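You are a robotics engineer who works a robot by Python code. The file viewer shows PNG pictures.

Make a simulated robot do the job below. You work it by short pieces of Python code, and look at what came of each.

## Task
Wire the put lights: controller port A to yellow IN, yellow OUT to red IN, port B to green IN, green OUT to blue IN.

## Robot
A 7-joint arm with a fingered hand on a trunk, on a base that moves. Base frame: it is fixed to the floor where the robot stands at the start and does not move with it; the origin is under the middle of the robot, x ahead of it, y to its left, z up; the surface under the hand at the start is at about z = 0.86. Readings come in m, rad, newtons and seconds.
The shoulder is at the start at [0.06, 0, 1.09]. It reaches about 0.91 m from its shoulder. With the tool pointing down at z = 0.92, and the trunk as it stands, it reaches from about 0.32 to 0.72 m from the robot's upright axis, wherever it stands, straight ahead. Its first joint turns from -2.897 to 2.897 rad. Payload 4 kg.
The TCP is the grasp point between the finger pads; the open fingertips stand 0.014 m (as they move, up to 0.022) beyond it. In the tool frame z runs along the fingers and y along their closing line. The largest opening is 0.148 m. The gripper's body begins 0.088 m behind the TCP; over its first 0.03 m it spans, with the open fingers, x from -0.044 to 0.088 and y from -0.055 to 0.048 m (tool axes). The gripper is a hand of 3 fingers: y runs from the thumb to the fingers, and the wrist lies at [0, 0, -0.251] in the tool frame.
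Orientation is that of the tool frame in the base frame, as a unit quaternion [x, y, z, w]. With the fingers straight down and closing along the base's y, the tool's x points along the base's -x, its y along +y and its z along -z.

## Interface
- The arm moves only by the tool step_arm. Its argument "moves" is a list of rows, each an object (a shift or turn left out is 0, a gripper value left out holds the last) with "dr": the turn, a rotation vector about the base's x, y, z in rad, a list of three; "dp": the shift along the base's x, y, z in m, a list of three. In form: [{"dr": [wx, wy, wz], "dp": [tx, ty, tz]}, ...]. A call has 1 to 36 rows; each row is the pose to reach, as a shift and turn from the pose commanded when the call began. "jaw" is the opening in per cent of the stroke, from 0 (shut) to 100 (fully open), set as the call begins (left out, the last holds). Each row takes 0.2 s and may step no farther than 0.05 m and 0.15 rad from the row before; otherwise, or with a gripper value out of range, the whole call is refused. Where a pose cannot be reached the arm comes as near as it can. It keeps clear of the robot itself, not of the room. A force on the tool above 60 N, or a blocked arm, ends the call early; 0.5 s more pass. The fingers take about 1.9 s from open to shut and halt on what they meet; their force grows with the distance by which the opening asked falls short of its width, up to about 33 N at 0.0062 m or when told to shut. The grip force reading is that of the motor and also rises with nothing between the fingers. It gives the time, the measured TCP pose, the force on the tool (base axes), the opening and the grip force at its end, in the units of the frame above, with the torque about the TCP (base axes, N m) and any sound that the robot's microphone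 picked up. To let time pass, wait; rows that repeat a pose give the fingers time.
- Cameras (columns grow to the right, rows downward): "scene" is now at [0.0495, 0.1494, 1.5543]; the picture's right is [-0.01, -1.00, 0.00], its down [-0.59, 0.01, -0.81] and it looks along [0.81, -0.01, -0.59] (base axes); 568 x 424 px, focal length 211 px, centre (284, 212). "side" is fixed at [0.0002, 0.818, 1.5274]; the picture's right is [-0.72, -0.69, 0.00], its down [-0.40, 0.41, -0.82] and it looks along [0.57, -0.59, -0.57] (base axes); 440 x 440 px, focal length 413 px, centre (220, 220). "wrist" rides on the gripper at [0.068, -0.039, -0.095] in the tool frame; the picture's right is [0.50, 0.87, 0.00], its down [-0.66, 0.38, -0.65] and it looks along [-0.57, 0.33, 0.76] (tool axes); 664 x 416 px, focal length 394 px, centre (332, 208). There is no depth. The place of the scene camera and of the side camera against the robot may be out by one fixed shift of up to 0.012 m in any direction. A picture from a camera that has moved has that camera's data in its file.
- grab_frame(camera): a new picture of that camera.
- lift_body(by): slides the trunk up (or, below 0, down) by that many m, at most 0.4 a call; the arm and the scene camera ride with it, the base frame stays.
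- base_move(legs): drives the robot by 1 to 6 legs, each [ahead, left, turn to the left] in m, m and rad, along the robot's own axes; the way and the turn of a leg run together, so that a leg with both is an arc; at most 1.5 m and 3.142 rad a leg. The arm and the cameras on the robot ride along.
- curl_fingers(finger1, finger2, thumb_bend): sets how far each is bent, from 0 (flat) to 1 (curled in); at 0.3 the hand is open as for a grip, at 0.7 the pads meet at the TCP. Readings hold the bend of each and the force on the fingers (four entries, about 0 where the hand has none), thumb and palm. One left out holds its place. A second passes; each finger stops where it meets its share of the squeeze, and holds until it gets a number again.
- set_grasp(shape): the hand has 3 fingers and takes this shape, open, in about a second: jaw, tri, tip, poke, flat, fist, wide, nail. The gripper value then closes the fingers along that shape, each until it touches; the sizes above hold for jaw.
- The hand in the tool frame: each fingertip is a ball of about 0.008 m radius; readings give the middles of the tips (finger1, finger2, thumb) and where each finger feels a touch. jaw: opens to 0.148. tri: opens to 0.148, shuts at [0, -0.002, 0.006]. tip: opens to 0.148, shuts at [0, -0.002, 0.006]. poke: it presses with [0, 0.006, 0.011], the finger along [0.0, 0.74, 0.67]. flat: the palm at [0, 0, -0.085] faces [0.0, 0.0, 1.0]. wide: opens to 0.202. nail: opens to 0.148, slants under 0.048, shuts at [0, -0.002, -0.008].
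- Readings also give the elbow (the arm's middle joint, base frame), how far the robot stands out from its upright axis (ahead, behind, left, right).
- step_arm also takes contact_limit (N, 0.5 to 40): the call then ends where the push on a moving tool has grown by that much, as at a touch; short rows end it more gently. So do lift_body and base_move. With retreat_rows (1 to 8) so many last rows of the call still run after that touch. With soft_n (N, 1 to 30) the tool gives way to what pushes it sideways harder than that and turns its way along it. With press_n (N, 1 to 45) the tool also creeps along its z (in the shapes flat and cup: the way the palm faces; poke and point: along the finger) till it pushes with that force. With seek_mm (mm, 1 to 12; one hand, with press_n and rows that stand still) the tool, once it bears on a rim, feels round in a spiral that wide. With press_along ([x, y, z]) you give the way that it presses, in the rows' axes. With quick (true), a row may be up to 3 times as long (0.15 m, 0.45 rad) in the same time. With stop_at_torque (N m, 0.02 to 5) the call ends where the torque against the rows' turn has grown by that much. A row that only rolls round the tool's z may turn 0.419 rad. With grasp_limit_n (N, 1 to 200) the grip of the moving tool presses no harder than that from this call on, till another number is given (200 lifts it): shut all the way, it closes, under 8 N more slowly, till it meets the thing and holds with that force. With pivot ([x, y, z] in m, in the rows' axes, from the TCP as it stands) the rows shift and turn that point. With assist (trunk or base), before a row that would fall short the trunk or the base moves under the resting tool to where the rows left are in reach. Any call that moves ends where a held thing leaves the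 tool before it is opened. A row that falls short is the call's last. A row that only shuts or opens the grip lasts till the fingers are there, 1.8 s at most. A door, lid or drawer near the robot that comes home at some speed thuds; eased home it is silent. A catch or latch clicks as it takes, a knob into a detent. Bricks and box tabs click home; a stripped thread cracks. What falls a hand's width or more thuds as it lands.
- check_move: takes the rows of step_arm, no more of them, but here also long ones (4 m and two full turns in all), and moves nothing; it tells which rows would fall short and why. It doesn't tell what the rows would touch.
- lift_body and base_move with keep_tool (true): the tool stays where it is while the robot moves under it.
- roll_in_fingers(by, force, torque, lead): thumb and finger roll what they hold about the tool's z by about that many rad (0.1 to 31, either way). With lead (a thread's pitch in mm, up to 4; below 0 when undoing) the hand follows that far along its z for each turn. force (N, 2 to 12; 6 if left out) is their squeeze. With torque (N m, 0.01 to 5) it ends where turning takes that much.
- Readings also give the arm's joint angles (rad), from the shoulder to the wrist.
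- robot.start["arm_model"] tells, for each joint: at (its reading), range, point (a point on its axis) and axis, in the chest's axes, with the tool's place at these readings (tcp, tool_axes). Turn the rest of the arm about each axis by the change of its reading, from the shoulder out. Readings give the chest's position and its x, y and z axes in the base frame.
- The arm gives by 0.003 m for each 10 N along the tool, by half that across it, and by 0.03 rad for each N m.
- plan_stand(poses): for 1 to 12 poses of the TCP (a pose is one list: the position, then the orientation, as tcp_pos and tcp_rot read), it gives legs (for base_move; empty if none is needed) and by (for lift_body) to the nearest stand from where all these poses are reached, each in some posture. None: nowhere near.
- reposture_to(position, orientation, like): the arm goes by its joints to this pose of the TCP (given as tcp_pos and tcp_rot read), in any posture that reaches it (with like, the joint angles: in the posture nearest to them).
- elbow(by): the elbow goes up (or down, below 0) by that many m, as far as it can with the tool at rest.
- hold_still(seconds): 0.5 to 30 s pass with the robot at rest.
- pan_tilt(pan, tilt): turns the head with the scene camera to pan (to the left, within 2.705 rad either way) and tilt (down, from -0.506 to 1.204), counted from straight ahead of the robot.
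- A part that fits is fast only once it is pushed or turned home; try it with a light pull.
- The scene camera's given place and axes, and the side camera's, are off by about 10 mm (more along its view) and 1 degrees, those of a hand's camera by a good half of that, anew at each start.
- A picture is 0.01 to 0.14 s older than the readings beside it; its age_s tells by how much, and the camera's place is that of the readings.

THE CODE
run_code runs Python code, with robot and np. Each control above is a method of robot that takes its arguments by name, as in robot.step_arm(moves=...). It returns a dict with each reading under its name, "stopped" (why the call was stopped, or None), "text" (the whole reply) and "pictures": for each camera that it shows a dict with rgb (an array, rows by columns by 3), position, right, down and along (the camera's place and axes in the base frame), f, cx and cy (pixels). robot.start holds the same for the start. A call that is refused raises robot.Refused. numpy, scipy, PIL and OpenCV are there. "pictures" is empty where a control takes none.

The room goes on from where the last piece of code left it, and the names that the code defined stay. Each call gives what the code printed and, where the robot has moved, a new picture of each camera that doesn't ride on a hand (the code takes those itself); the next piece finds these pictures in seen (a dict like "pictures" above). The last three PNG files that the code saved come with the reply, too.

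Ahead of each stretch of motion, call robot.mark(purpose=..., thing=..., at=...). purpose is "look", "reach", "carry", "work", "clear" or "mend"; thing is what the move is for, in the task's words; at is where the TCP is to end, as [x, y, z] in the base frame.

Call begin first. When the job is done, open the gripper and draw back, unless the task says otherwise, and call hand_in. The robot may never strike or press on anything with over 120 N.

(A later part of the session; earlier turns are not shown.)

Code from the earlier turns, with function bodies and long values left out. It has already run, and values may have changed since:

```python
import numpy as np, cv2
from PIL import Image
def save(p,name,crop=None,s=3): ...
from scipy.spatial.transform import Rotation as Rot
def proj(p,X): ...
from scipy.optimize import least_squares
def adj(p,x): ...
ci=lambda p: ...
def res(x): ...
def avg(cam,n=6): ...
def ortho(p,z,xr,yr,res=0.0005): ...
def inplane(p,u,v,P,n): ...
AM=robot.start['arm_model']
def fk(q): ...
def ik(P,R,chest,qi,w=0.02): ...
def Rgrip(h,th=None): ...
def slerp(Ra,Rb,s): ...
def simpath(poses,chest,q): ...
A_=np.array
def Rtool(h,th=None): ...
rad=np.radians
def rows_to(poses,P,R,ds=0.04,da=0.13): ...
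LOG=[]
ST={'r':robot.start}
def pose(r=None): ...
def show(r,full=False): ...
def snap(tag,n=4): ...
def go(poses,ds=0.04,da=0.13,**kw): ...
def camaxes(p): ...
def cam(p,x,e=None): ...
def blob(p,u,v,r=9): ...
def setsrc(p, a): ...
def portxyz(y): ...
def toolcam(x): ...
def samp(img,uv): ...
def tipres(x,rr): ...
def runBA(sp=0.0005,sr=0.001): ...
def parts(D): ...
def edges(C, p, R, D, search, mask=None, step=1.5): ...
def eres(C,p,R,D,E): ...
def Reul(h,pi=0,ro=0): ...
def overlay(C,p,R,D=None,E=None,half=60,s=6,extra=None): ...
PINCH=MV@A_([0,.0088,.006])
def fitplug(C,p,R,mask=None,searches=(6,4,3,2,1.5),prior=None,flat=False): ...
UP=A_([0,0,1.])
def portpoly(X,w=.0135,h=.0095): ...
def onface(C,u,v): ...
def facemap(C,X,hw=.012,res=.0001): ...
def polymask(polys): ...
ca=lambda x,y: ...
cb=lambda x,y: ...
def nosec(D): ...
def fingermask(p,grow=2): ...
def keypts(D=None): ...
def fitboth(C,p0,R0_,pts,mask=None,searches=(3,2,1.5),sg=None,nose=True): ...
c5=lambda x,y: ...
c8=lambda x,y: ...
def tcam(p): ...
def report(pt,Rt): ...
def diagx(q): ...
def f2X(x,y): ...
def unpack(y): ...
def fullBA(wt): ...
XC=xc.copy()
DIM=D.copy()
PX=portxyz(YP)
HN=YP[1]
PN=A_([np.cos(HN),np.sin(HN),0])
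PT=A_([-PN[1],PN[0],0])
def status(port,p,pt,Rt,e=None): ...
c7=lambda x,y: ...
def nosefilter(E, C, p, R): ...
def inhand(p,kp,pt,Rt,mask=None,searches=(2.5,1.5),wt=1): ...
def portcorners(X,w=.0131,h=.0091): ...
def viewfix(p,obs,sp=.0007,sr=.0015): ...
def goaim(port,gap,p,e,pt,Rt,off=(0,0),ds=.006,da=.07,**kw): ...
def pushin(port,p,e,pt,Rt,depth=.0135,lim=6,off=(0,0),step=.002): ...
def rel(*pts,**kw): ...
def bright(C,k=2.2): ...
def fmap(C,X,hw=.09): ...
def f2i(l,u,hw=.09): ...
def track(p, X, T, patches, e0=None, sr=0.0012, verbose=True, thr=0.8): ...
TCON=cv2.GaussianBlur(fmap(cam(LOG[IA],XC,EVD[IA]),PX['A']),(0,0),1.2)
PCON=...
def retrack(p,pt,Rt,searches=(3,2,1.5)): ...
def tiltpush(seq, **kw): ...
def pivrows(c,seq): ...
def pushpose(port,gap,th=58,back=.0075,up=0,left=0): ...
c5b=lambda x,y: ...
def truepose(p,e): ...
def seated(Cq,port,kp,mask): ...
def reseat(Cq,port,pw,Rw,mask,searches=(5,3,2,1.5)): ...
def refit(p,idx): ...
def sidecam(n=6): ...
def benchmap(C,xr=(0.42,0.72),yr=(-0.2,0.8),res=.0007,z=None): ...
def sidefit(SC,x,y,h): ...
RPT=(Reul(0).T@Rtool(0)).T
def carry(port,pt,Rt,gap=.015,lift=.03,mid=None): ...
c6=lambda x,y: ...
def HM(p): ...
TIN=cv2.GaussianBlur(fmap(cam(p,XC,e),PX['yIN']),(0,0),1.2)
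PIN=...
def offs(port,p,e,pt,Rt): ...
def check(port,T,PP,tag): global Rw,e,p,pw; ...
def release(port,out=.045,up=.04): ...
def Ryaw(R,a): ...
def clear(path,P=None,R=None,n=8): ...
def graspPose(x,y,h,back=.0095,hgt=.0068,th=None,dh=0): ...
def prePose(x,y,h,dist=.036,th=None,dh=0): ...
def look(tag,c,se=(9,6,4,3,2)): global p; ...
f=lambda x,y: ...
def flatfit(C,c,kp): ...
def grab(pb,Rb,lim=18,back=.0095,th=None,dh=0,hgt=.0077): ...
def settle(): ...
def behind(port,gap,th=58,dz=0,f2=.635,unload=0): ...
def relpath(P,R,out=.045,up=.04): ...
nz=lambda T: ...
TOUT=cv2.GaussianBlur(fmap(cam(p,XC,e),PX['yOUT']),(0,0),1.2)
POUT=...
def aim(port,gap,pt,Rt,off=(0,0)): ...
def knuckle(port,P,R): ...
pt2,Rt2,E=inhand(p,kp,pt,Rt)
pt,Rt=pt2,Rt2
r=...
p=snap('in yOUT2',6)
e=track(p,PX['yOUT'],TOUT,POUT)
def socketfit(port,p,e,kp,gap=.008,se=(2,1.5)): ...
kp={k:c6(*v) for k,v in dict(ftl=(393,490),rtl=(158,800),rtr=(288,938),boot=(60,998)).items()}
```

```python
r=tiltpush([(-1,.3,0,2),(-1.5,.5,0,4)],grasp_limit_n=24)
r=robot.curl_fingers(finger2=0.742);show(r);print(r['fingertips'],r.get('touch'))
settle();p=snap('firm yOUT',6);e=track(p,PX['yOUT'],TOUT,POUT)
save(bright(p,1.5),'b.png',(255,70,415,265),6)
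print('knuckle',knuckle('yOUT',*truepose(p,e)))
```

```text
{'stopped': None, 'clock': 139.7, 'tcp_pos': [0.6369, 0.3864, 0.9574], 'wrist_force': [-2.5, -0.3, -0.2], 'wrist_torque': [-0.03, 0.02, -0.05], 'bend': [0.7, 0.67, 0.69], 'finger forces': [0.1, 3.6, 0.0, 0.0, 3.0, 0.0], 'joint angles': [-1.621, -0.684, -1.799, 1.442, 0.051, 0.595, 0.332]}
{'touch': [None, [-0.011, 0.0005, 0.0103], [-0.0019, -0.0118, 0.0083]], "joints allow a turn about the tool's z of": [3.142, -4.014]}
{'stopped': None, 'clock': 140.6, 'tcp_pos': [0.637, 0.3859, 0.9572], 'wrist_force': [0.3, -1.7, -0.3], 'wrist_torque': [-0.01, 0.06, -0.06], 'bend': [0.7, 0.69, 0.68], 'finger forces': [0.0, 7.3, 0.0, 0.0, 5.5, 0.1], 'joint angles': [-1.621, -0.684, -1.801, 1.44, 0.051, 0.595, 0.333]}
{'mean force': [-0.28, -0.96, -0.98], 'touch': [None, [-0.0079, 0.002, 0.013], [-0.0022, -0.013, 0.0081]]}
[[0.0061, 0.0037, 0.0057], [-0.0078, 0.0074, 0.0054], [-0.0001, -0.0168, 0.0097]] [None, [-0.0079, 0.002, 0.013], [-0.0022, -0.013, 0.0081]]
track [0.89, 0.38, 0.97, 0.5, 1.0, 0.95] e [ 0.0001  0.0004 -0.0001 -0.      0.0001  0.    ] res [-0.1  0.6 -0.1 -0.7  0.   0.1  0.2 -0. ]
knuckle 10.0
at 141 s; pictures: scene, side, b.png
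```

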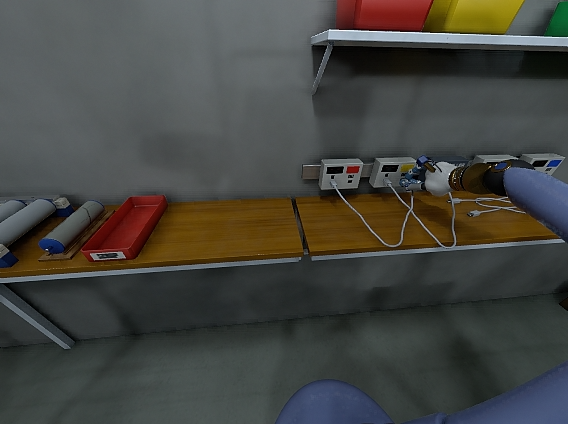

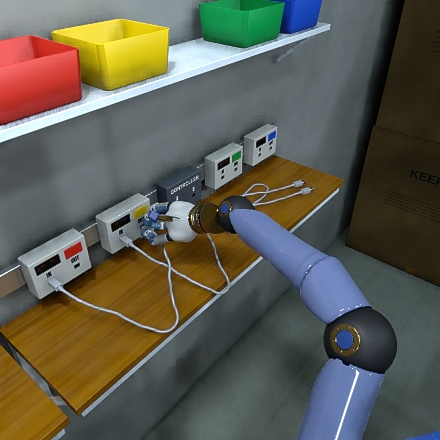

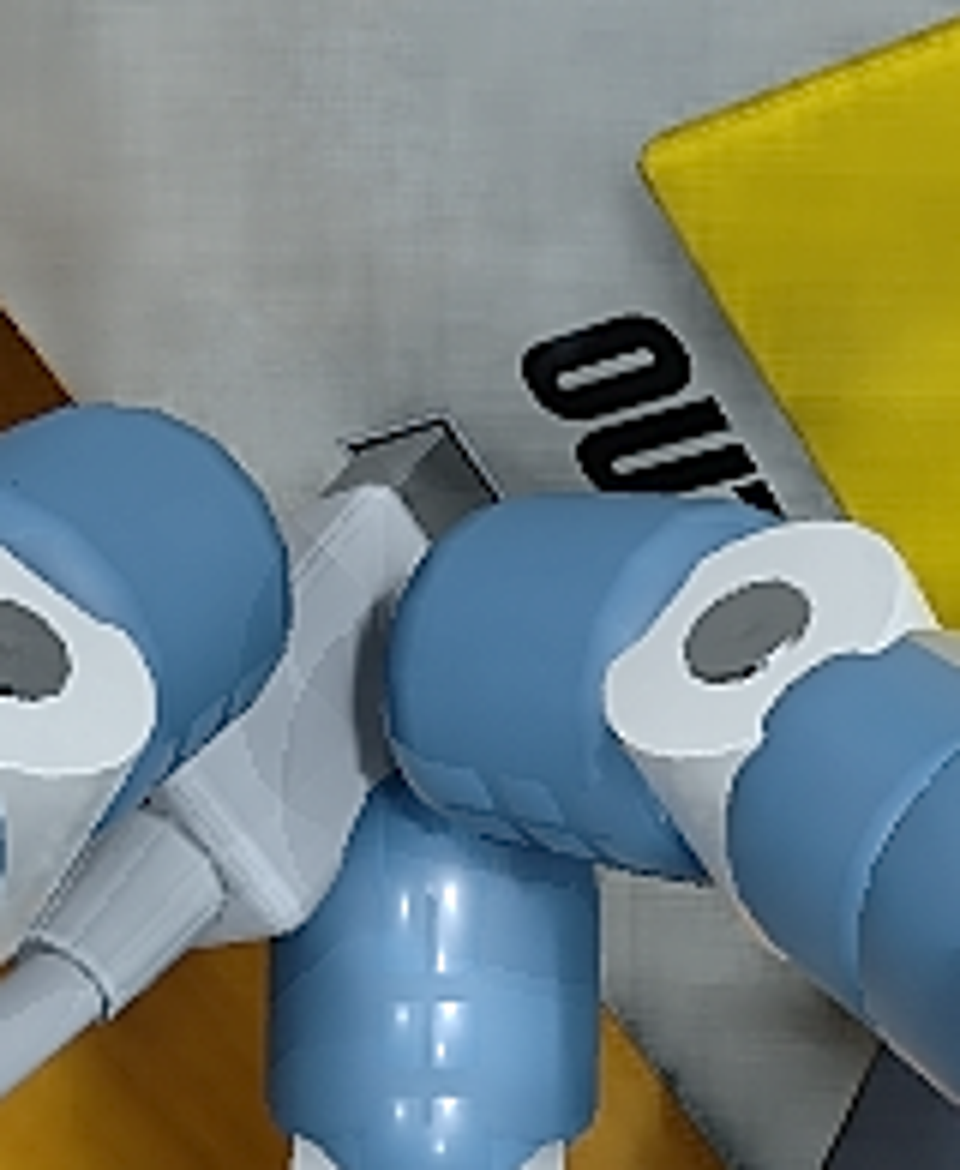

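```python
r=rel((1,-.6,-.3),(3,-.7,-.4),(5,-.7,-.4),(7,-.7,-.4),contact_limit=8);print(r['fingertips'],r.get('touch'),r.get('heard'))
settle();p=snap('in yOUT4',6);e=track(p,PX['yOUT'],TOUT,POUT)
save(bright(p,1.5),'b.png',(255,70,415,265),6)
print('knuckle',knuckle('yOUT',*truepose(p,e)))
```

```text
{'stopped': None, 'clock': 141.8, 'tcp_pos': [0.6398, 0.3868, 0.9567], 'wrist_force': [-6.2, -1.7, -1.3], 'wrist_torque': [0.01, 0.09, -0.04], 'bend': [0.7, 0.69, 0.68], 'finger forces': [0.1, 8.3, 0.0, 0.1, 6.2, 0.0], 'joint angles': [-1.644, -0.691, -1.815, 1.424, 0.044, 0.599, 0.337]}
{'touch': [None, [-0.0084, 0.0008, 0.0119], [-0.0016, -0.0143, 0.009]], "joints allow a turn about the tool's z of": [3.142, -4.014]}
[[0.0061, 0.0037, 0.0057], [-0.0079, 0.0065, 0.0054], [-0.0001, -0.0168, 0.0097]] [None, [-0.0084, 0.0008, 0.0119], [-0.0016, -0.0143, 0.009]] None
track [0.86, 0.42, 0.97, 0.32, 1.0, 0.94] e [ 0.0008 -0.0011 -0.0003  0.0002  0.0001  0.    ] res [-0.5  0.2 -0.3 -0.5 -0.   1.2  0.9 -0.9]
knuckle 6.5
at 142 s; pictures: scene, side, b.png
```

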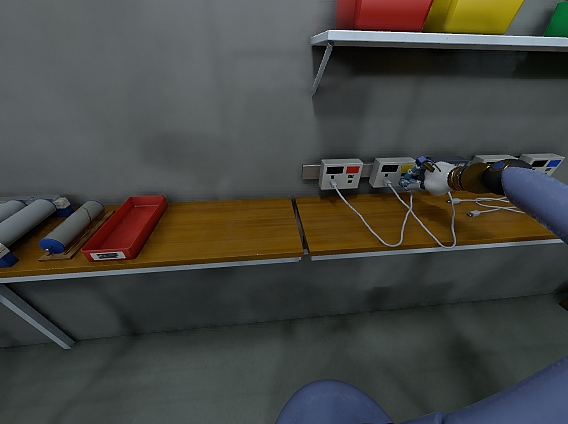

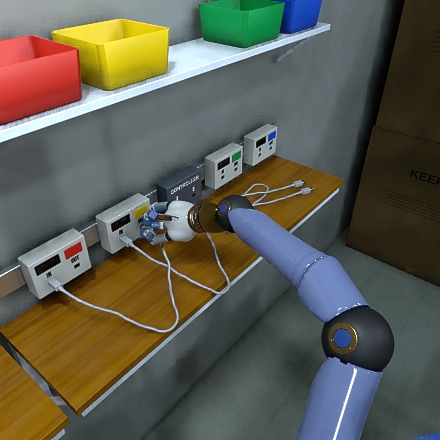

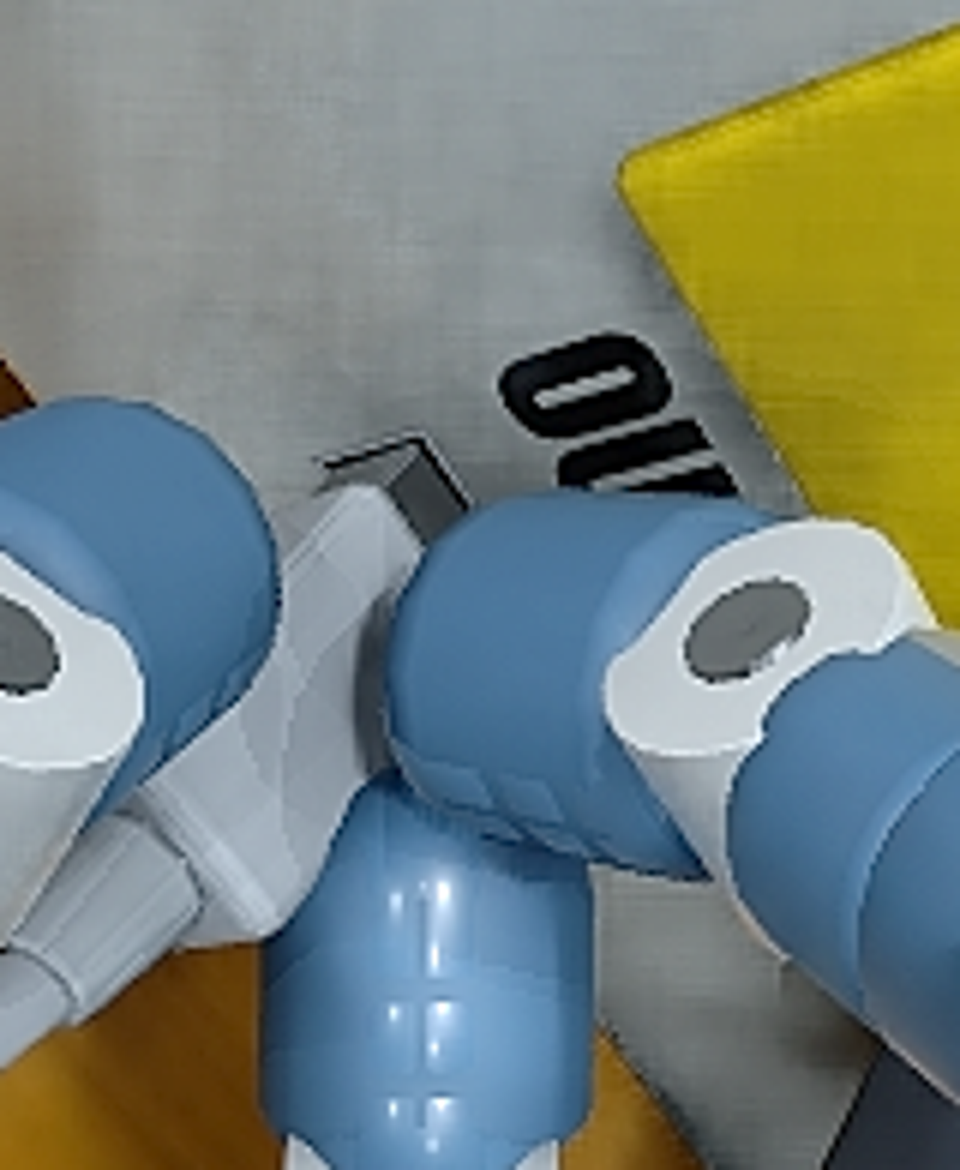

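```python
kp={k:c6(*v) for k,v in dict(ftl=(378,488),rtl=(130,790),rtr=(270,935),boot=(38,990)).items()}
pw,Rw=socketfit('yOUT',p,e,kp)
```

```text
[-0.2 -0.7  0.  -1.7 -0.9  1.6 -0.2  0.5]
nose in,left,up [ 6.7  0.2 -0.2] ypr [ 0.5938 -5.7808  2.062 ]
plug in V [-0.0012  0.0097  0.0141] yaw,pitch,roll deg [-3.6696 -1.7619 -3.9966] nose V [ 0.0004 -0.0041  0.0347]
  tip in plug frame [ 0.0025 -0.0026  0.0185]
  tip in plug frame [-0.0031 -0.0117  0.0091]
  tip in plug frame [-0.0038  0.0128  0.0044]
  touch [ 0.0001 -0.0064  0.0031]
  touch [-0.0042  0.0098  0.0045]
at 142 s; pictures: a.png
```

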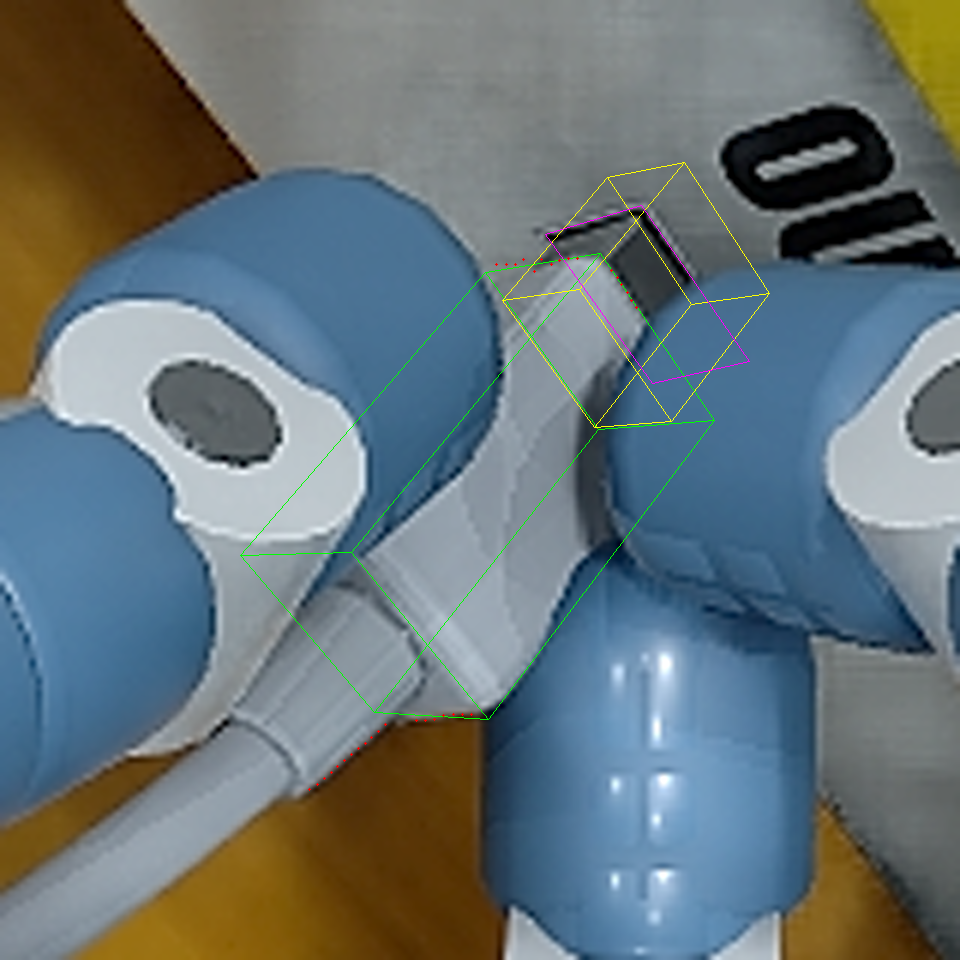

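```python
r=behind('yOUT',.005,th=61,f2=.635,unload=3)
pw,Rw=PX['yOUT']-PN*(.005+DIM[0]/2),Reul(HN)
settle();check('yOUT',TOUT,POUT,'behind yOUT');print('knuckle',knuckle('yOUT',*truepose(p,e)))
```

```text
{'stopped': None, 'clock': 142.1, 'tcp_pos': [0.6403, 0.3869, 0.9556], 'wrist_force': [-0.1, -1.6, 0.2], 'wrist_torque': [-0.03, 0.02, -0.06], 'bend': [0.7, 0.69, 0.68], 'finger forces': [0.0, 7.3, 0.0, 0.0, 5.4, 0.0], 'joint angles': [-1.635, -0.689, -1.81, 1.431, 0.045, 0.595, 0.335]}
{'touch': [None, [-0.0075, 0.0012, 0.012], [-0.0015, -0.0131, 0.0071]], "joints allow a turn about the tool's z of": [3.142, -4.014]}
{'stopped': None, 'clock': 143.3, 'tcp_pos': [0.6402, 0.3875, 0.9562], 'wrist_force': [0.0, 1.5, -1.2], 'wrist_torque': [0.03, 0.03, 0.01], 'bend': [0.66, 0.63, 0.65], 'finger forces': [0.0, 0.0, 0.0, 0.1, 1.1, 0.1], 'joint angles': [-1.635, -0.689, -1.808, 1.433, 0.045, 0.595, 0.333]}
{'mean force': [-0.12, -0.55, -0.03], 'touch': [None, None, [-0.003, -0.0103, 0.0048]]}
[[0.0131, 0.007, 0.0055], [-0.0184, 0.011, 0.0065], [0.0001, -0.0171, 0.0063]]
{'stopped': None, 'clock': 145.0, 'tcp_pos': [0.6245, 0.3874, 0.9524], 'wrist_force': [0.7, -0.2, 0.5], 'wrist_torque': [0.0, 0.04, 0.03], 'bend': [0.66, 0.63, 0.65], 'finger forces': [0.0, 0.0, 0.0, 0.0, 0.0, 0.1], 'joint angles': [-1.555, -0.562, -1.806, 1.567, 0.038, 0.473, 0.368]}
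{"joints allow a turn about the tool's z of": [3.142, -4.189]}
track [0.91, 0.94, 0.99, 0.98, 1.0, 0.94] e [-0.0001 -0.0013 -0.0002 -0.      0.0002  0.0001] res [-0.1  2.2 -1.5 -0.8  0.9 -0.3  0.9 -0.3  0.5  0.5 -1.  -0.6]
nose in,left,up [ 4.  -0.2 -0. ] body gap 7.0 [-4.3399 -0.4506 -0.8215] 0.18451189730976722
plug in V [-0.0036 -0.003   0.0224] yaw,pitch,roll deg [-4.0969  2.4996 -1.2408] nose V [-0.0018 -0.0152  0.0439]
  tip in plug frame [-0.0087 -0.0041  0.0185]
  tip in plug frame [-0.0188 -0.0236 -0.0043]
  tip in plug frame [-0.021   0.0112 -0.0019]
knuckle 22.0
at 145 s; pictures: scene, side, a.png
```

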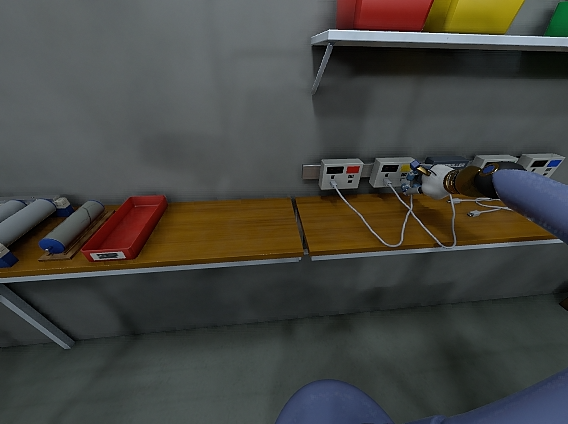

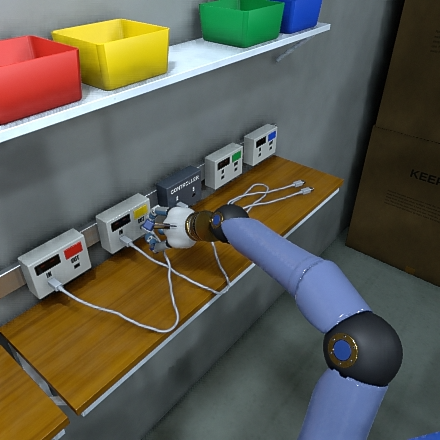

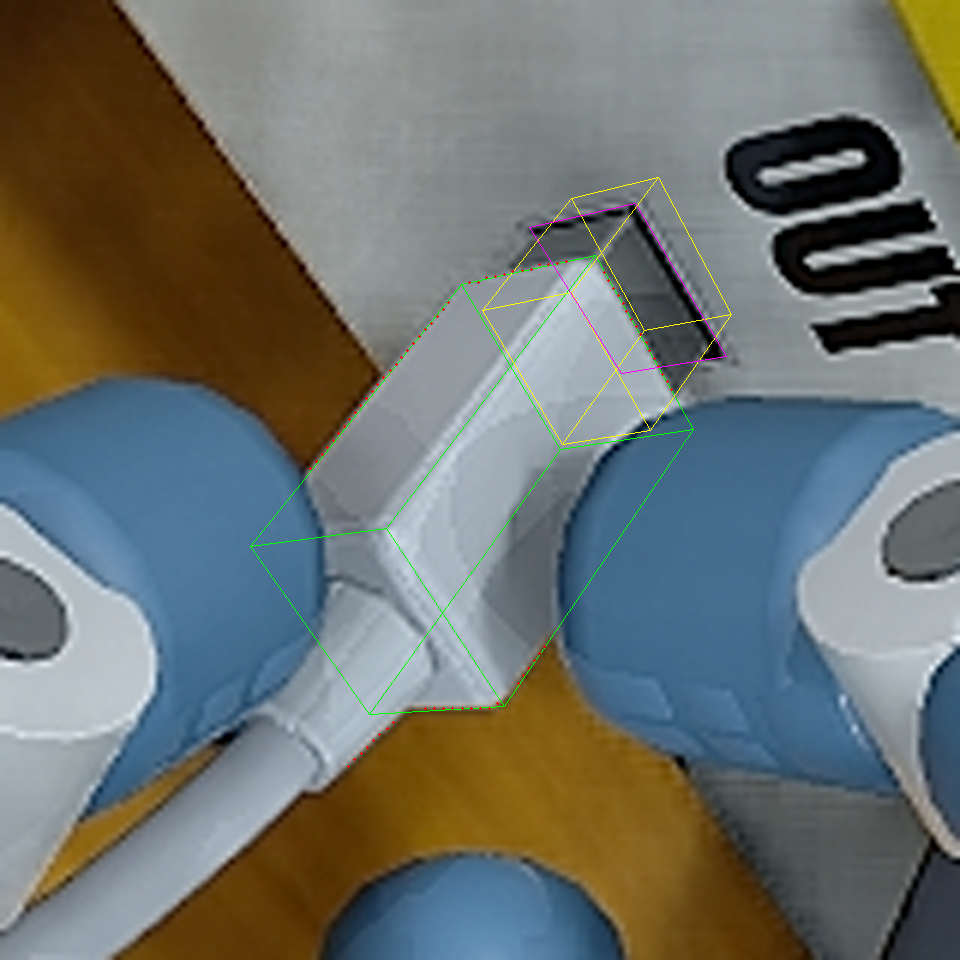

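```python
r=rel((-2,2.6,0))
r=robot.curl_fingers(finger2=0.695,thumb_bend=0.685);show(r);print(r['fingertips'])
r=rel((1.5,-.6,0),(4,-.8,0),(6.5,-.8,0),(9,-.8,0),(11.5,-.8,0),(13.5,-.8,0),(15.5,-.8,0),contact_limit=16);print(r['fingertips'],r.get('touch'),r.get('heard'))
pw,Rw=PX['yOUT']-PN*((.001 if r.get('heard') else .004)+DIM[0]/2),Reul(HN)
check('yOUT',TOUT,POUT,'seat yOUT');print('knuckle',knuckle('yOUT',*truepose(p,e)))
```

```text
{'stopped': None, 'clock': 145.5, 'tcp_pos': [0.6213, 0.3894, 0.9542], 'wrist_force': [-1.1, -0.1, -0.3], 'wrist_torque': [-0.01, 0.0, -0.01], 'bend': [0.66, 0.63, 0.65], 'finger forces': [0.1, 0.0, 0.0, 0.1, 0.1, 0.1], 'joint angles': [-1.543, -0.557, -1.794, 1.581, 0.044, 0.468, 0.368]}
{"joints allow a turn about the tool's z of": [3.142, -4.189]}
{'stopped': None, 'clock': 146.8, 'tcp_pos': [0.6213, 0.3895, 0.954], 'wrist_force': [-0.2, 0.7, 0.6], 'wrist_torque': [0.01, 0.0, -0.02], 'bend': [0.66, 0.68, 0.68], 'finger forces': [0.0, 0.4, 0.0, 0.0, 0.5, 0.0], 'joint angles': [-1.543, -0.557, -1.796, 1.58, 0.042, 0.469, 0.368]}
{'mean force': [-0.11, 0.22, -0.12], 'touch': [None, [-0.0083, -0.0006, 0.0082], [-0.0045, -0.007, 0.0082]]}
[[0.0131, 0.007, 0.0055], [-0.0104, 0.0061, 0.0061], [-0.0002, -0.0128, 0.0063]]
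{'stopped': None, 'clock': 148.4, 'tcp_pos': [0.6311, 0.3909, 0.9541], 'wrist_force': [-12.8, 0.4, 0.9], 'wrist_torque': [-0.03, 0.1, 0.03], 'bend': [0.66, 0.67, 0.69], 'finger forces': [0.1, 5.1, 0.0, 0.0, 9.1, 0.1], 'joint angles': [-1.606, -0.56, -1.843, 1.538, 0.026, 0.482, 0.391]}
{'touch': [None, [-0.0089, 0.0053, 0.0112], [-0.0006, -0.0074, 0.0106]], "joints allow a turn about the tool's z of": [3.142, -4.189], 'heard': 'snap'}
[[0.0131, 0.007, 0.0055], [-0.0111, 0.0068, 0.0068], [0.0003, -0.0104, 0.0067]] [None, [-0.0089, 0.0053, 0.0112], [-0.0006, -0.0074, 0.0106]] snap
track [-0.31, 0.16, 0.98, 0.5, 1.0, 0.91] e [ 0.0008 -0.0025 -0.0001  0.0001 -0.      0.0001] res [-0.3 -0.3 -0.   1.   0.4 -0.7]
nose in,left,up [10.9 -0.6  0.1] body gap 0.2 [-0.4554 -0.7488 -1.1209] 0.09982704597772063
plug in V [ 0.0002 -0.0012  0.0225] yaw,pitch,roll deg [-0.2404  1.9885 -1.2812] nose V [ 0.0003 -0.0136  0.044 ]
  tip in plug frame [-0.0079  0.0002  0.0204]
  tip in plug frame [-0.0172 -0.0113  0.0012]
  tip in plug frame [-0.0168  0.0092  0.0028]
  touch [-0.0129 -0.0089  0.0001]
  touch [-0.013   0.0062  0.0014]
knuckle 14.2
at 148 s; pictures: scene, side, a.png
```

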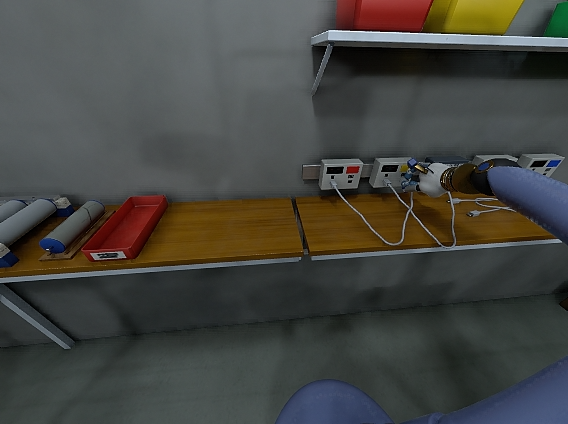

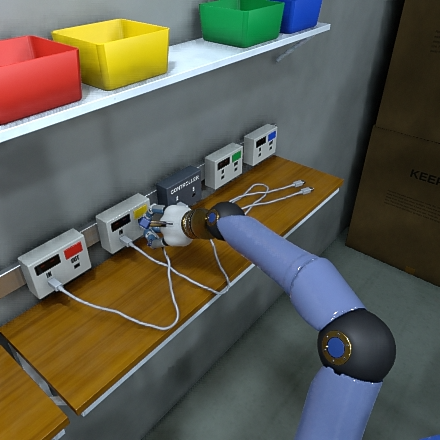

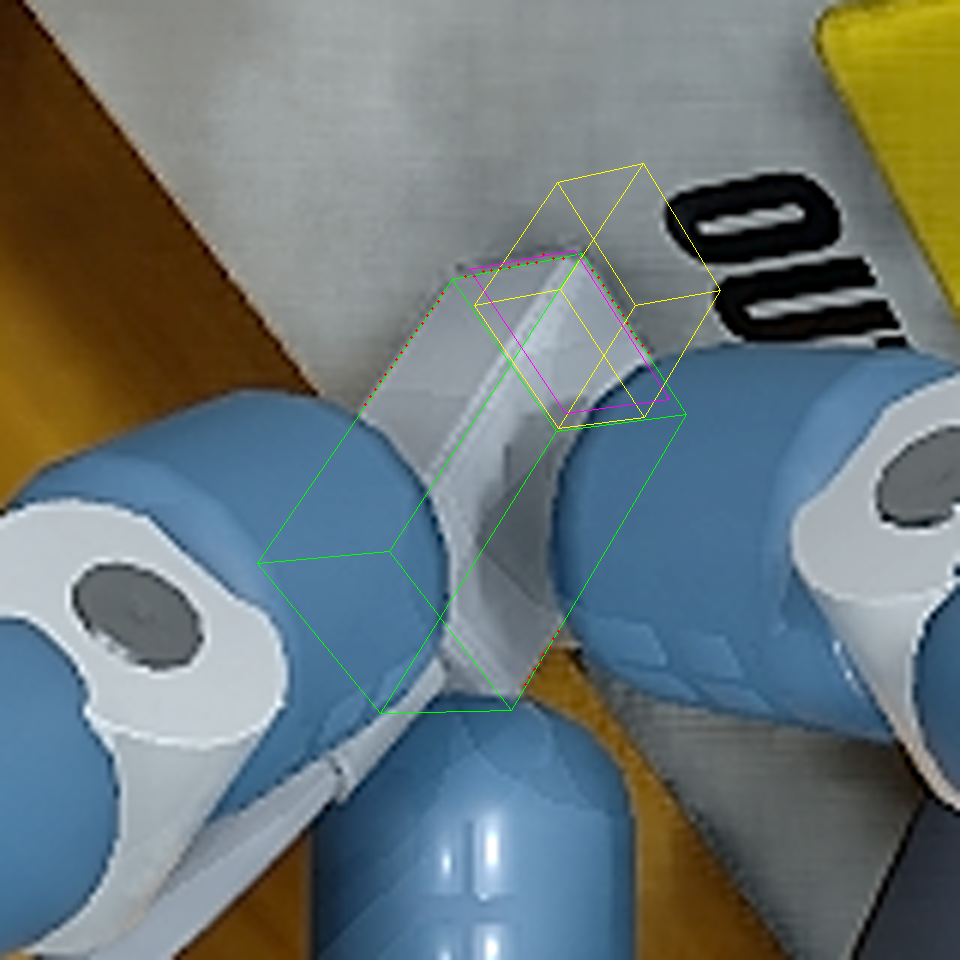

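```python
PITCH=0
pn,Rn_=PINCH+RPT@A_([.008,0,0]),RPT
q0=A_(ST['r']['joint angles']);ch0=A_(ST['r']['chest position']);print(q0,ch0)
P,R=pose();Ph=P-PN*.045+UP*.04
for by in(.06,.14):
    print('base y',by);ch=A_([0,by,ch0[2]]);q=q0.copy()
    for yy in np.linspace(ch0[1],by,14): q,er=ik(Ph,R,A_([0,yy,ch0[2]]),q)
    print(np.round(q,2),er)
    seq=[(Ph,R),graspPose(.578,.171,rad(106),dh=rad(-6)),aim('B',0,pn,Rn_),graspPose(.646,.181,rad(93),dh=rad(-20)),aim('gIN',0,pn,Rn_),graspPose(.585,-.134,rad(-108),dh=rad(8)),aim('gOUT',0,pn,Rn_),graspPose(.541,-.115,rad(-108),dh=rad(5)),aim('bIN',0,pn,Rn_)]
    simpath(seq,ch,q)
for s_ in seq[1::2]: clear([s_])
print(robot.plan_stand(poses=[np.r_[a_,Rot.from_matrix(b_).as_quat()].tolist() for a_,b_ in seq[1:]])['text'])
```

```text
[-1.606 -0.56  -1.843  1.538  0.026  0.482  0.391] [-0.0018  0.6461  0.8029]
base y 0.06
[-0.22 -1.47 -0.4   1.68  0.81 -0.5   3.  ] 0.17620287304651838
[ 1.4  -1.47  0.7   1.22  1.3   0.84  0.99] 0.001 elbow [0.3137 0.0688 1.0271]
[ 0.06 -1.12 -0.15  1.86  0.72 -0.72  2.69] 0.0 elbow [0.1108 0.1935 1.11  ]
[ 1.25 -1.38  0.55  1.44  1.46  0.46  1.19] 0.0 elbow [0.2879 0.0975 1.0506]
[ 0.31 -1.   -0.11  1.91  1.   -0.67  2.22] 0.0 elbow [0.1295 0.1428 1.1239]
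[ 0.7  -1.47  0.03  1.77  2.84 -2.01  1.47] 0.859 elbow [0.2483 0.2112 1.0403]
[ 2.69 -0.95  2.53  1.88  2.86 -1.46 -0.04] 0.001 elbow [ 0.1281 -0.0131  1.1266]
[ 0.55 -1.47 -0.09  1.91  2.86 -2.01  1.5 ] 0.891 elbow [0.2228 0.2344 1.0432]
[ 2.82 -1.18  2.57  1.72  2.86 -1.57 -0.3 ] 0.035 elbow [ 0.1379 -0.0884  1.0973]
base y 0.14
[-0.31 -1.32 -0.44  1.83  0.65 -0.61  3.  ] 0.00010219899296730006
[-0.94  0.2  -0.97  1.07  0.38  0.6   1.32] 0.0 elbow [ 0.2943 -0.0146  0.9923]
[-2.44 -0.63 -2.57  1.93  0.11 -0.83  3.  ] 0.013 elbow [0.1155 0.1635 1.1362]
[-1.55 -0.04 -2.27  1.33  1.28  0.48  1.18] 0.0 elbow [0.2922 0.1077 1.0474]
[-2.06 -0.59 -2.51  1.89  0.83 -0.7   2.17] 0.0 elbow [0.1322 0.1486 1.1337]
[-1.95 -0.14 -2.57  1.7   2.41 -2.01  1.68] 0.897 elbow [0.2611 0.1835 1.0719]
[-0.27 -0.31 -0.5   1.82  2.86 -1.52 -0.22] 0.0 elbow [0.1254 0.0129 1.11  ]
[-2.   -0.24 -2.57  1.85  2.34 -2.01  1.78] 1.026 elbow [0.2342 0.1829 1.0902]
[-0.27 -0.08 -0.55  1.57  2.86 -1.68 -0.47] 0.0 elbow [ 0.1392 -0.054   1.0691]
clearance mm {'cam': 148, 'body': 44, 'flange': 55, 'wrist': 38, 'k_th': 132, 'k_f1': 89, 'k_f2': 52, 'k2_f1': 91, 'k2_th': 127, 'k2_f2': 77}
clearance mm {'cam': 108, 'body': 21, 'flange': 52, 'wrist': 71, 'k_th': 89, 'k_f1': 26, 'k_f2': 26, 'k2_f1': 21, 'k2_th': 72, 'k2_f2': 41}
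clearance mm {'cam': 13, 'body': 49, 'flange': 50, 'wrist': 19, 'k_th': 60, 'k_f1': 102, 'k_f2': 139, 'k2_f1': 108, 'k2_th': 85, 'k2_f2': 137}
clearance mm {'cam': 54, 'body': 83, 'flange': 85, 'wrist': 50, 'k_th': 97, 'k_f1': 144, 'k_f2': 178, 'k2_f1': 151, 'k2_th': 123, 'k2_f2': 176}
legs: [[0.225, -0.3, 0.0]]
by: 0.1
at 148 s; pictures: scene, side
```

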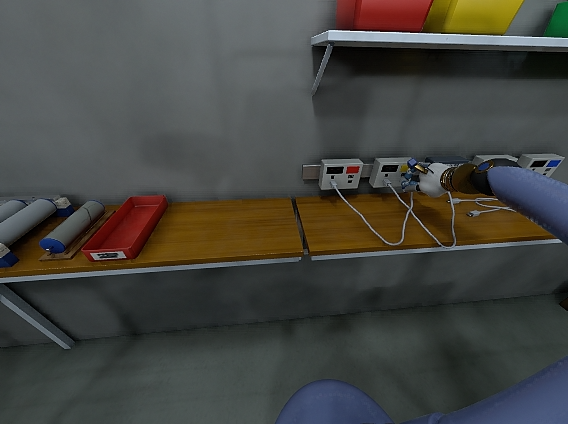

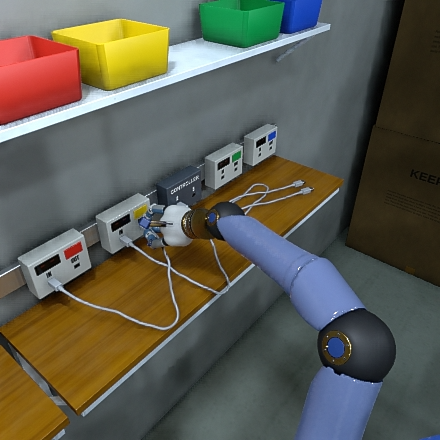

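```python
print(robot.start['arm_model'])
for q_ in(q0,[-0.169,0.508,-0.089,1.374,-0.918,1.616,3.012],[-0.94,0.2,-0.97,1.07,0.38,0.6,1.32]):
    f=fk(A_(q_));print(np.round(f[0],3),np.round(f[1][:,2],2));print(np.round(f[2],3))
print(seq[1])
```

```text
{'at': [0.01571, 0.14923, -0.00122, 1.38108, 0.00017, 1.61129, -1.58773], 'range': [[-2.86234, 2.86234], [-1.46608, 2.05949], [-2.56563, 2.56563], [0.03491, 2.56563], [-2.86234, 2.86234], [-2.00713, 2.00713], [-3.00197, 3.00197]], 'point': [[0.06, -0.0001, -0.1617], [0.06, -0.0001, 0.0002], [0.075, -0.0003, 0.1001], [0.1461, -0.0015, 0.3276], [0.248, -0.0032, 0.3683], [0.4677, -0.0069, 0.3772], [0.4677, -0.0069, 0.3072]], 'axis': [[0.0, 0.0001, -1.0], [0.0158, 0.9999, 0.0001], [0.1486, -0.0024, 0.9889], [0.0169, 0.9999, -0.0001], [0.999, -0.0169, 0.0405], [0.0169, 0.9999, 0.0], [0.0, 0.0, -1.0]], 'slides': [False, False, False, False, False, False, False], 'tcp': [0.4677, -0.0069, 0.1265], 'tool_axes': [[-1.0, 0.0, 0.0], [0.0, 1.0, 0.0], [0.0, 0.0, -1.0]]}
[ 0.468 -0.007  0.126] [ 0.  0. -1.]
[[ 0.06  -0.    -0.162]
 [ 0.06  -0.     0.   ]
 [ 0.075 -0.     0.1  ]
 [ 0.146 -0.002  0.328]
 [ 0.248 -0.003  0.368]
 [ 0.468 -0.007  0.377]
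 [ 0.468 -0.007  0.307]]
[ 0.242 -0.327  0.071] [-0.75  0.26 -0.61]
[[ 0.06  -0.    -0.162]
 [ 0.06  -0.     0.   ]
 [ 0.071 -0.094  0.035]
 [ 0.133 -0.307  0.123]
 [ 0.222 -0.357  0.162]
 [ 0.431 -0.392  0.223]
 [ 0.378 -0.374  0.181]]
[0.582 0.023 0.077] [-0.15  0.84 -0.53]
[[ 0.06  -0.    -0.162]
 [ 0.06  -0.     0.   ]
 [ 0.122 -0.05   0.062]
 [ 0.295 -0.155  0.188]
 [ 0.399 -0.18   0.215]
 [ 0.618 -0.187  0.209]
 [ 0.608 -0.128  0.172]]
(array([0.5806, 0.1621, 0.8807]), array([[-0.5721,  0.8069, -0.1473],
       [ 0.3651,  0.4113,  0.8352],
       [ 0.7344,  0.424 , -0.5299]]))
at 148 s; pictures: none, as the robot has not moved
```

```python
q0=A_(AM['at']);qn=A_(ST['r']['joint angles'])
print(fk(qn)[0]+ch0,pose()[0])
for by in(.06,.14):
    print('base y',by);ch=A_([0,by,ch0[2]]);q=qn.copy()
    for yy in np.linspace(ch0[1],by,14): q,er=ik(Ph,R,A_([0,yy,ch0[2]]),q)
    print(np.round(q,2),er)
    seq[0]=(Ph,R)
    simpath(seq,ch,q)
```

```text
[0.6312 0.3893 0.954 ] [0.6311 0.3909 0.9541]
base y 0.06
[-0.78  0.23  0.01  1.47 -0.96  0.77  2.25] 5.631743620205382e-05
[ 0.21  0.69  0.03  1.07  0.92  1.76 -0.88] 0.0 elbow [0.2982 0.0109 1.0386]
[-0.76  0.13 -0.47  1.71 -0.44  0.36  1.63] 0.001 elbow [0.1264 0.1005 1.1326]
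[ 0.19  0.57  0.03  1.28  1.04  1.31 -0.7 ] 0.0 elbow [0.2678 0.0209 1.0675]
[-0.27  0.08 -0.26  1.75  0.22  0.31  0.82] 0.001 elbow [0.1233 0.068  1.1356]
[-0.37  0.76 -0.63  1.08 -0.6   1.48  2.74] 0.0 elbow [0.303  0.1305 1.028 ]
[ 0.03  0.1  -0.1   1.72  0.54  0.36  0.43] 0.001 elbow [0.1306 0.0541 1.1341]
[-0.36  0.61 -0.45  1.28 -0.74  1.55  2.9 ] 0.0 elbow [0.2704 0.1212 1.0611]
[0.69 0.23 0.36 1.57 0.68 0.5  0.13] 0.0 elbow [ 0.1539 -0.0015  1.1225]
base y 0.14
[-0.66  0.07 -0.02  1.67 -0.92  0.63  2.17] 5.7751870629143117e-05
[ 0.18  0.8  -0.32  0.91  1.11  2.01 -0.97] 0.0 elbow [0.3186 0.0816 1.0137]
[-0.75  0.08 -0.65  1.77  0.02  0.3   1.07] 0.001 elbow [0.1152 0.1612 1.1364]
[ 0.1   0.66 -0.37  1.17  1.22  1.59 -0.79] 0.0 elbow [0.29   0.1027 1.0487]
[-0.37  0.12 -0.6   1.73  0.78  0.42  0.21] 0.0 elbow [0.1315 0.1458 1.1339]
[-0.46  1.2  -1.65  1.07  0.39  1.31  2.15] 0.0 elbow [0.3566 0.2467 0.9266]
[-0.34  0.2  -0.76  1.66  1.03  0.58 -0.05] 0.0 elbow [0.1564 0.1472 1.1275]
[-0.57  1.31 -1.86  1.28  0.55  1.33  2.02] 0.0 elbow [0.35   0.2861 0.8985]
[-0.01  0.42 -0.8   1.41  1.27  0.9  -0.24] 0.0 elbow [0.2222 0.1151 1.0992]
at 148 s; pictures: none, as the robot has not moved
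```

```python
r=release('yOUT')
settle();p=snap('left yOUT',6);py=p
P,R=pose();Pn=P-PT*.12
robot.mark(purpose='reach',thing='plug for port B',at=[.581,.162,.881])
r=go([(Pn,R)],ds=.04)
settle();pA=snap('pass A',8)
pI=[l for l in LOG if l['tag']=='left yIN'][0]
ims=[]
for port,p_,T,PP in(('yOUT',py,TOUT,POUT),('A',pA,TCON,PCON),('yIN',pI,TIN,PIN)):
    e_=track(p_,PX[port],T,PP);Cq=cam(p_,XC,e_)
    a_,b_,E=reseat(Cq,port,PX[port]-PN*(.001+DIM[0]/2),Reul(HN),HM(p_),(3,2,1.5))
    ims.append(overlay(bright(Cq,1.5),a_,b_,E=E[:0],half=45,s=7,extra=[portcorners(PX[port])]))
Image.fromarray(np.hstack(ims)).save('a.png');save(pA,'b.png',None,2)
```

```text
{'stopped': None, 'clock': 150.5, 'tcp_pos': [0.5926, 0.3874, 0.9938], 'wrist_force': [0.1, -0.1, 1.0], 'wrist_torque': [-0.01, 0.01, -0.02], 'bend': [0.63, 0.63, 0.63], 'finger forces': [0.0, 0.1, 0.1, 0.1, 0.0, 0.1], 'joint angles': [-1.396, -0.504, -1.677, 1.552, 0.084, 0.579, 0.365]}
{"joints allow a turn about the tool's z of": [3.142, -4.189]}
{'stopped': None, 'clock': 151.6, 'tcp_pos': [0.6032, 0.2681, 0.9905], 'wrist_force': [0.2, 0.5, -0.2], 'wrist_torque': [0.0, 0.0, 0.03], 'bend': [0.63, 0.63, 0.63], 'finger forces': [0.1, 0.0, 0.0, 0.1, 0.0, 0.1], 'joint angles': [-1.639, -0.745, -1.881, 1.122, -0.052, 0.824, 0.286]}
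{"joints allow a turn about the tool's z of": [2.967, -3.665]}
track [-0.02, -0.42, 0.98, 0.98, 1.0, 0.95] e [ 0.0005 -0.0013 -0.0003  0.     -0.     -0.    ] res [ 0.2 -0.3 -0.  -0.3  0.3  0.4 -0.5  0.2]
nose in,left,up [11.6 -0.7 -0.5] body gap -0.5 [-0.3068 -1.4539 -1.2472] 0.16798142059513266
track [1.0, 1.0, 0.99, 0.99, 0.87, 0.99, -0.17, -0.14, -0.1] e [-0.0004  0.0008 -0.0002 -0.      0.0001  0.0001] res [-0.  -0.2  0.  -0.1  0.2 -0.   0.2 -0.  -0.2  0.1 -0.3  0.3]
nose in,left,up [9.2 0.2 0.3] body gap 1.9 [-0.561  -0.158   0.7532] 0.09002696035234603
track [0.32, 0.35, 0.99, 1.0, 0.99, 1.0, 0.96, 0.92] e [ 0.0005 -0.002  -0.0005 -0.     -0.     -0.0001] res [ 0.3 -0.2  0.3  0.5 -0.  -0.4  0.1  0.1 -0.1  0.  -0.5 -0. ]
nose in,left,up [10.4  0.2 -0. ] body gap 0.7 [-0.9505 -2.0433  0.6234] 0.1652412100815095
at 152 s; pictures: scene, side, a.png, b.png
```

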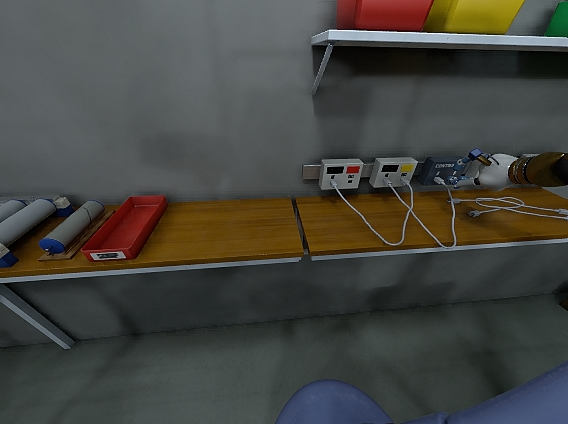

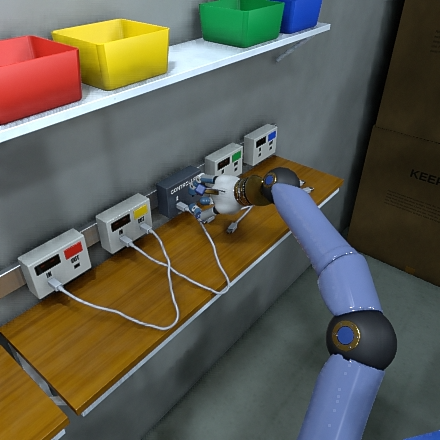

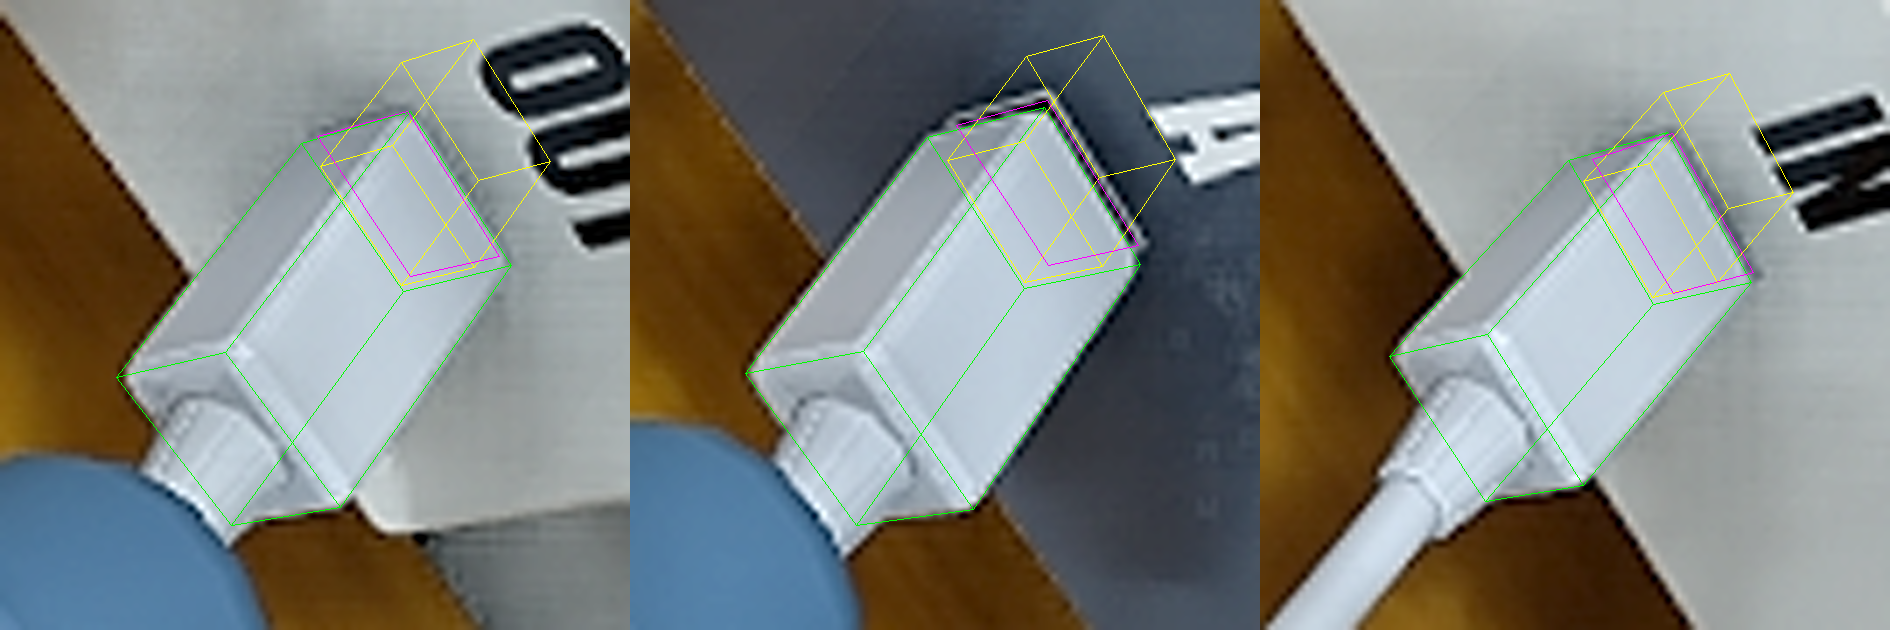

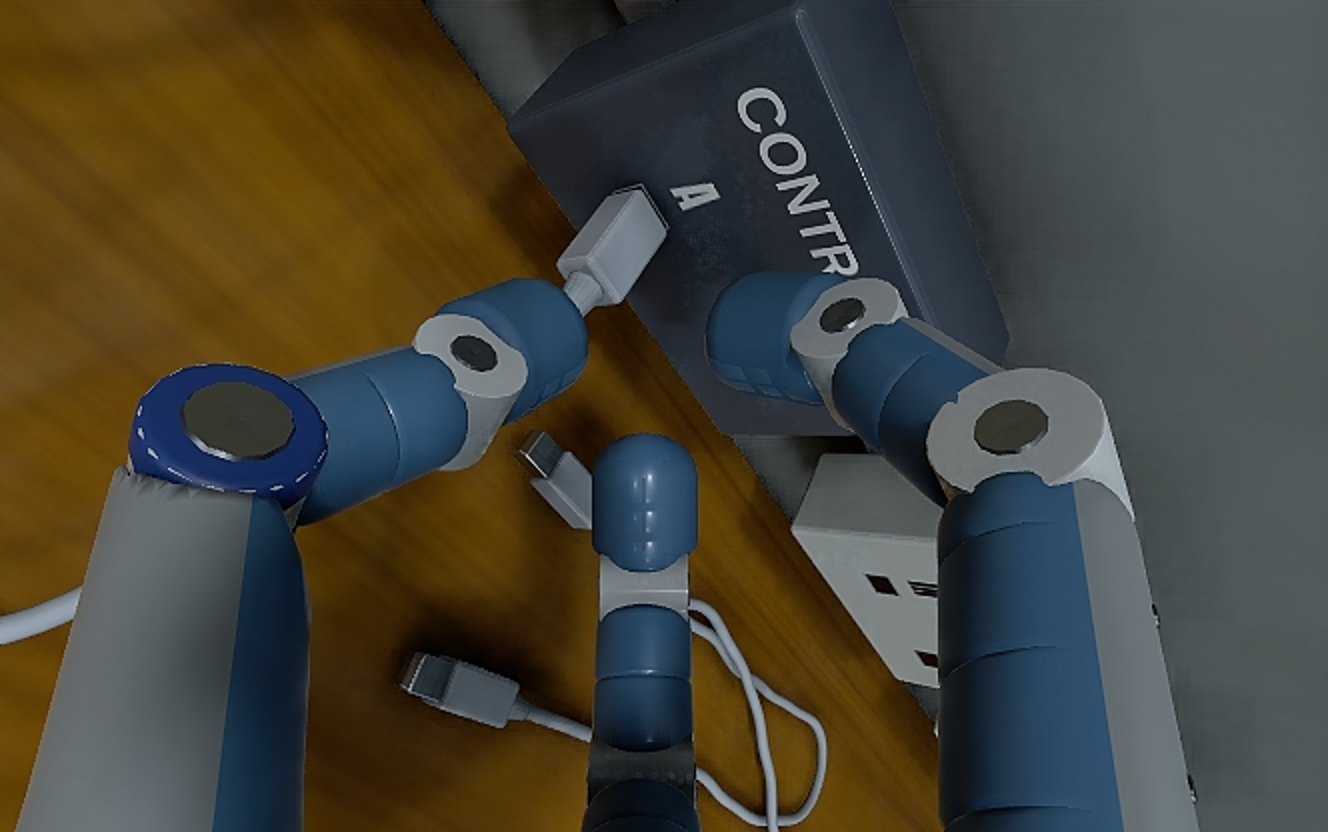

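```python
P,R=truepose(pA,track(pA,PX['A'],TCON,PCON,verbose=False));Pp,Rp=pushpose('A',.002,th=61,up=.0005)
robot.mark(purpose='mend',thing='plug in port A',at=(Pp+PN*.003).tolist())
r=robot.step_arm(moves=rows_to([(Pp-PN*.016+UP*.016,Rp),(Pp-PN*.005+UP*.004,Rp),(Pp,Rp)],P,R,.014,.1),grasp_limit_n=9);show(r)
pw,Rw=PX['A']-PN*(.002+DIM[0]/2),Reul(HN)
settle();check('A',TCON,PCON,'behind A')
```

```text
{'stopped': None, 'clock': 153.1, 'tcp_pos': [0.6337, 0.267, 0.9532], 'wrist_force': [0.6, 0.6, 0.8], 'wrist_torque': [-0.02, -0.02, 0.03], 'bend': [0.63, 0.63, 0.63], 'finger forces': [0.1, 0.0, 0.0, 0.0, 0.1, 0.0], 'joint angles': [-1.723, -0.808, -1.93, 1.122, -0.098, 0.742, 0.281]}
{"joints allow a turn about the tool's z of": [2.967, -3.665]}
track [0.99, 1.0, 0.99, 0.95, 0.86, 0.99, -0.21, -0.12, -0.08] e [ 0.0005 -0.0008  0.0005  0.0005 -0.     -0.0002] res [ 0.3 -0.1  0.3 -0.   0.2 -0.  -0.6 -0.  -0.4  0.2  0.2 -0. ]
nose in,left,up [9.2 0.2 0.3] body gap 1.9 [-0.2007 -0.6684  0.4507] 0.14379054759705734
plug in V [-0.0025 -0.0045  0.0274] yaw,pitch,roll deg [-0.0081  2.2039  0.8128] nose V [-0.0025 -0.0168  0.049 ]
  tip in plug frame [-0.0112 -0.002   0.0254]
  tip in plug frame [-0.0257 -0.0206 -0.0017]
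  tip in plug frame [-0.0267  0.0149 -0.0018]
at 153 s; pictures: scene, side, a.png
```

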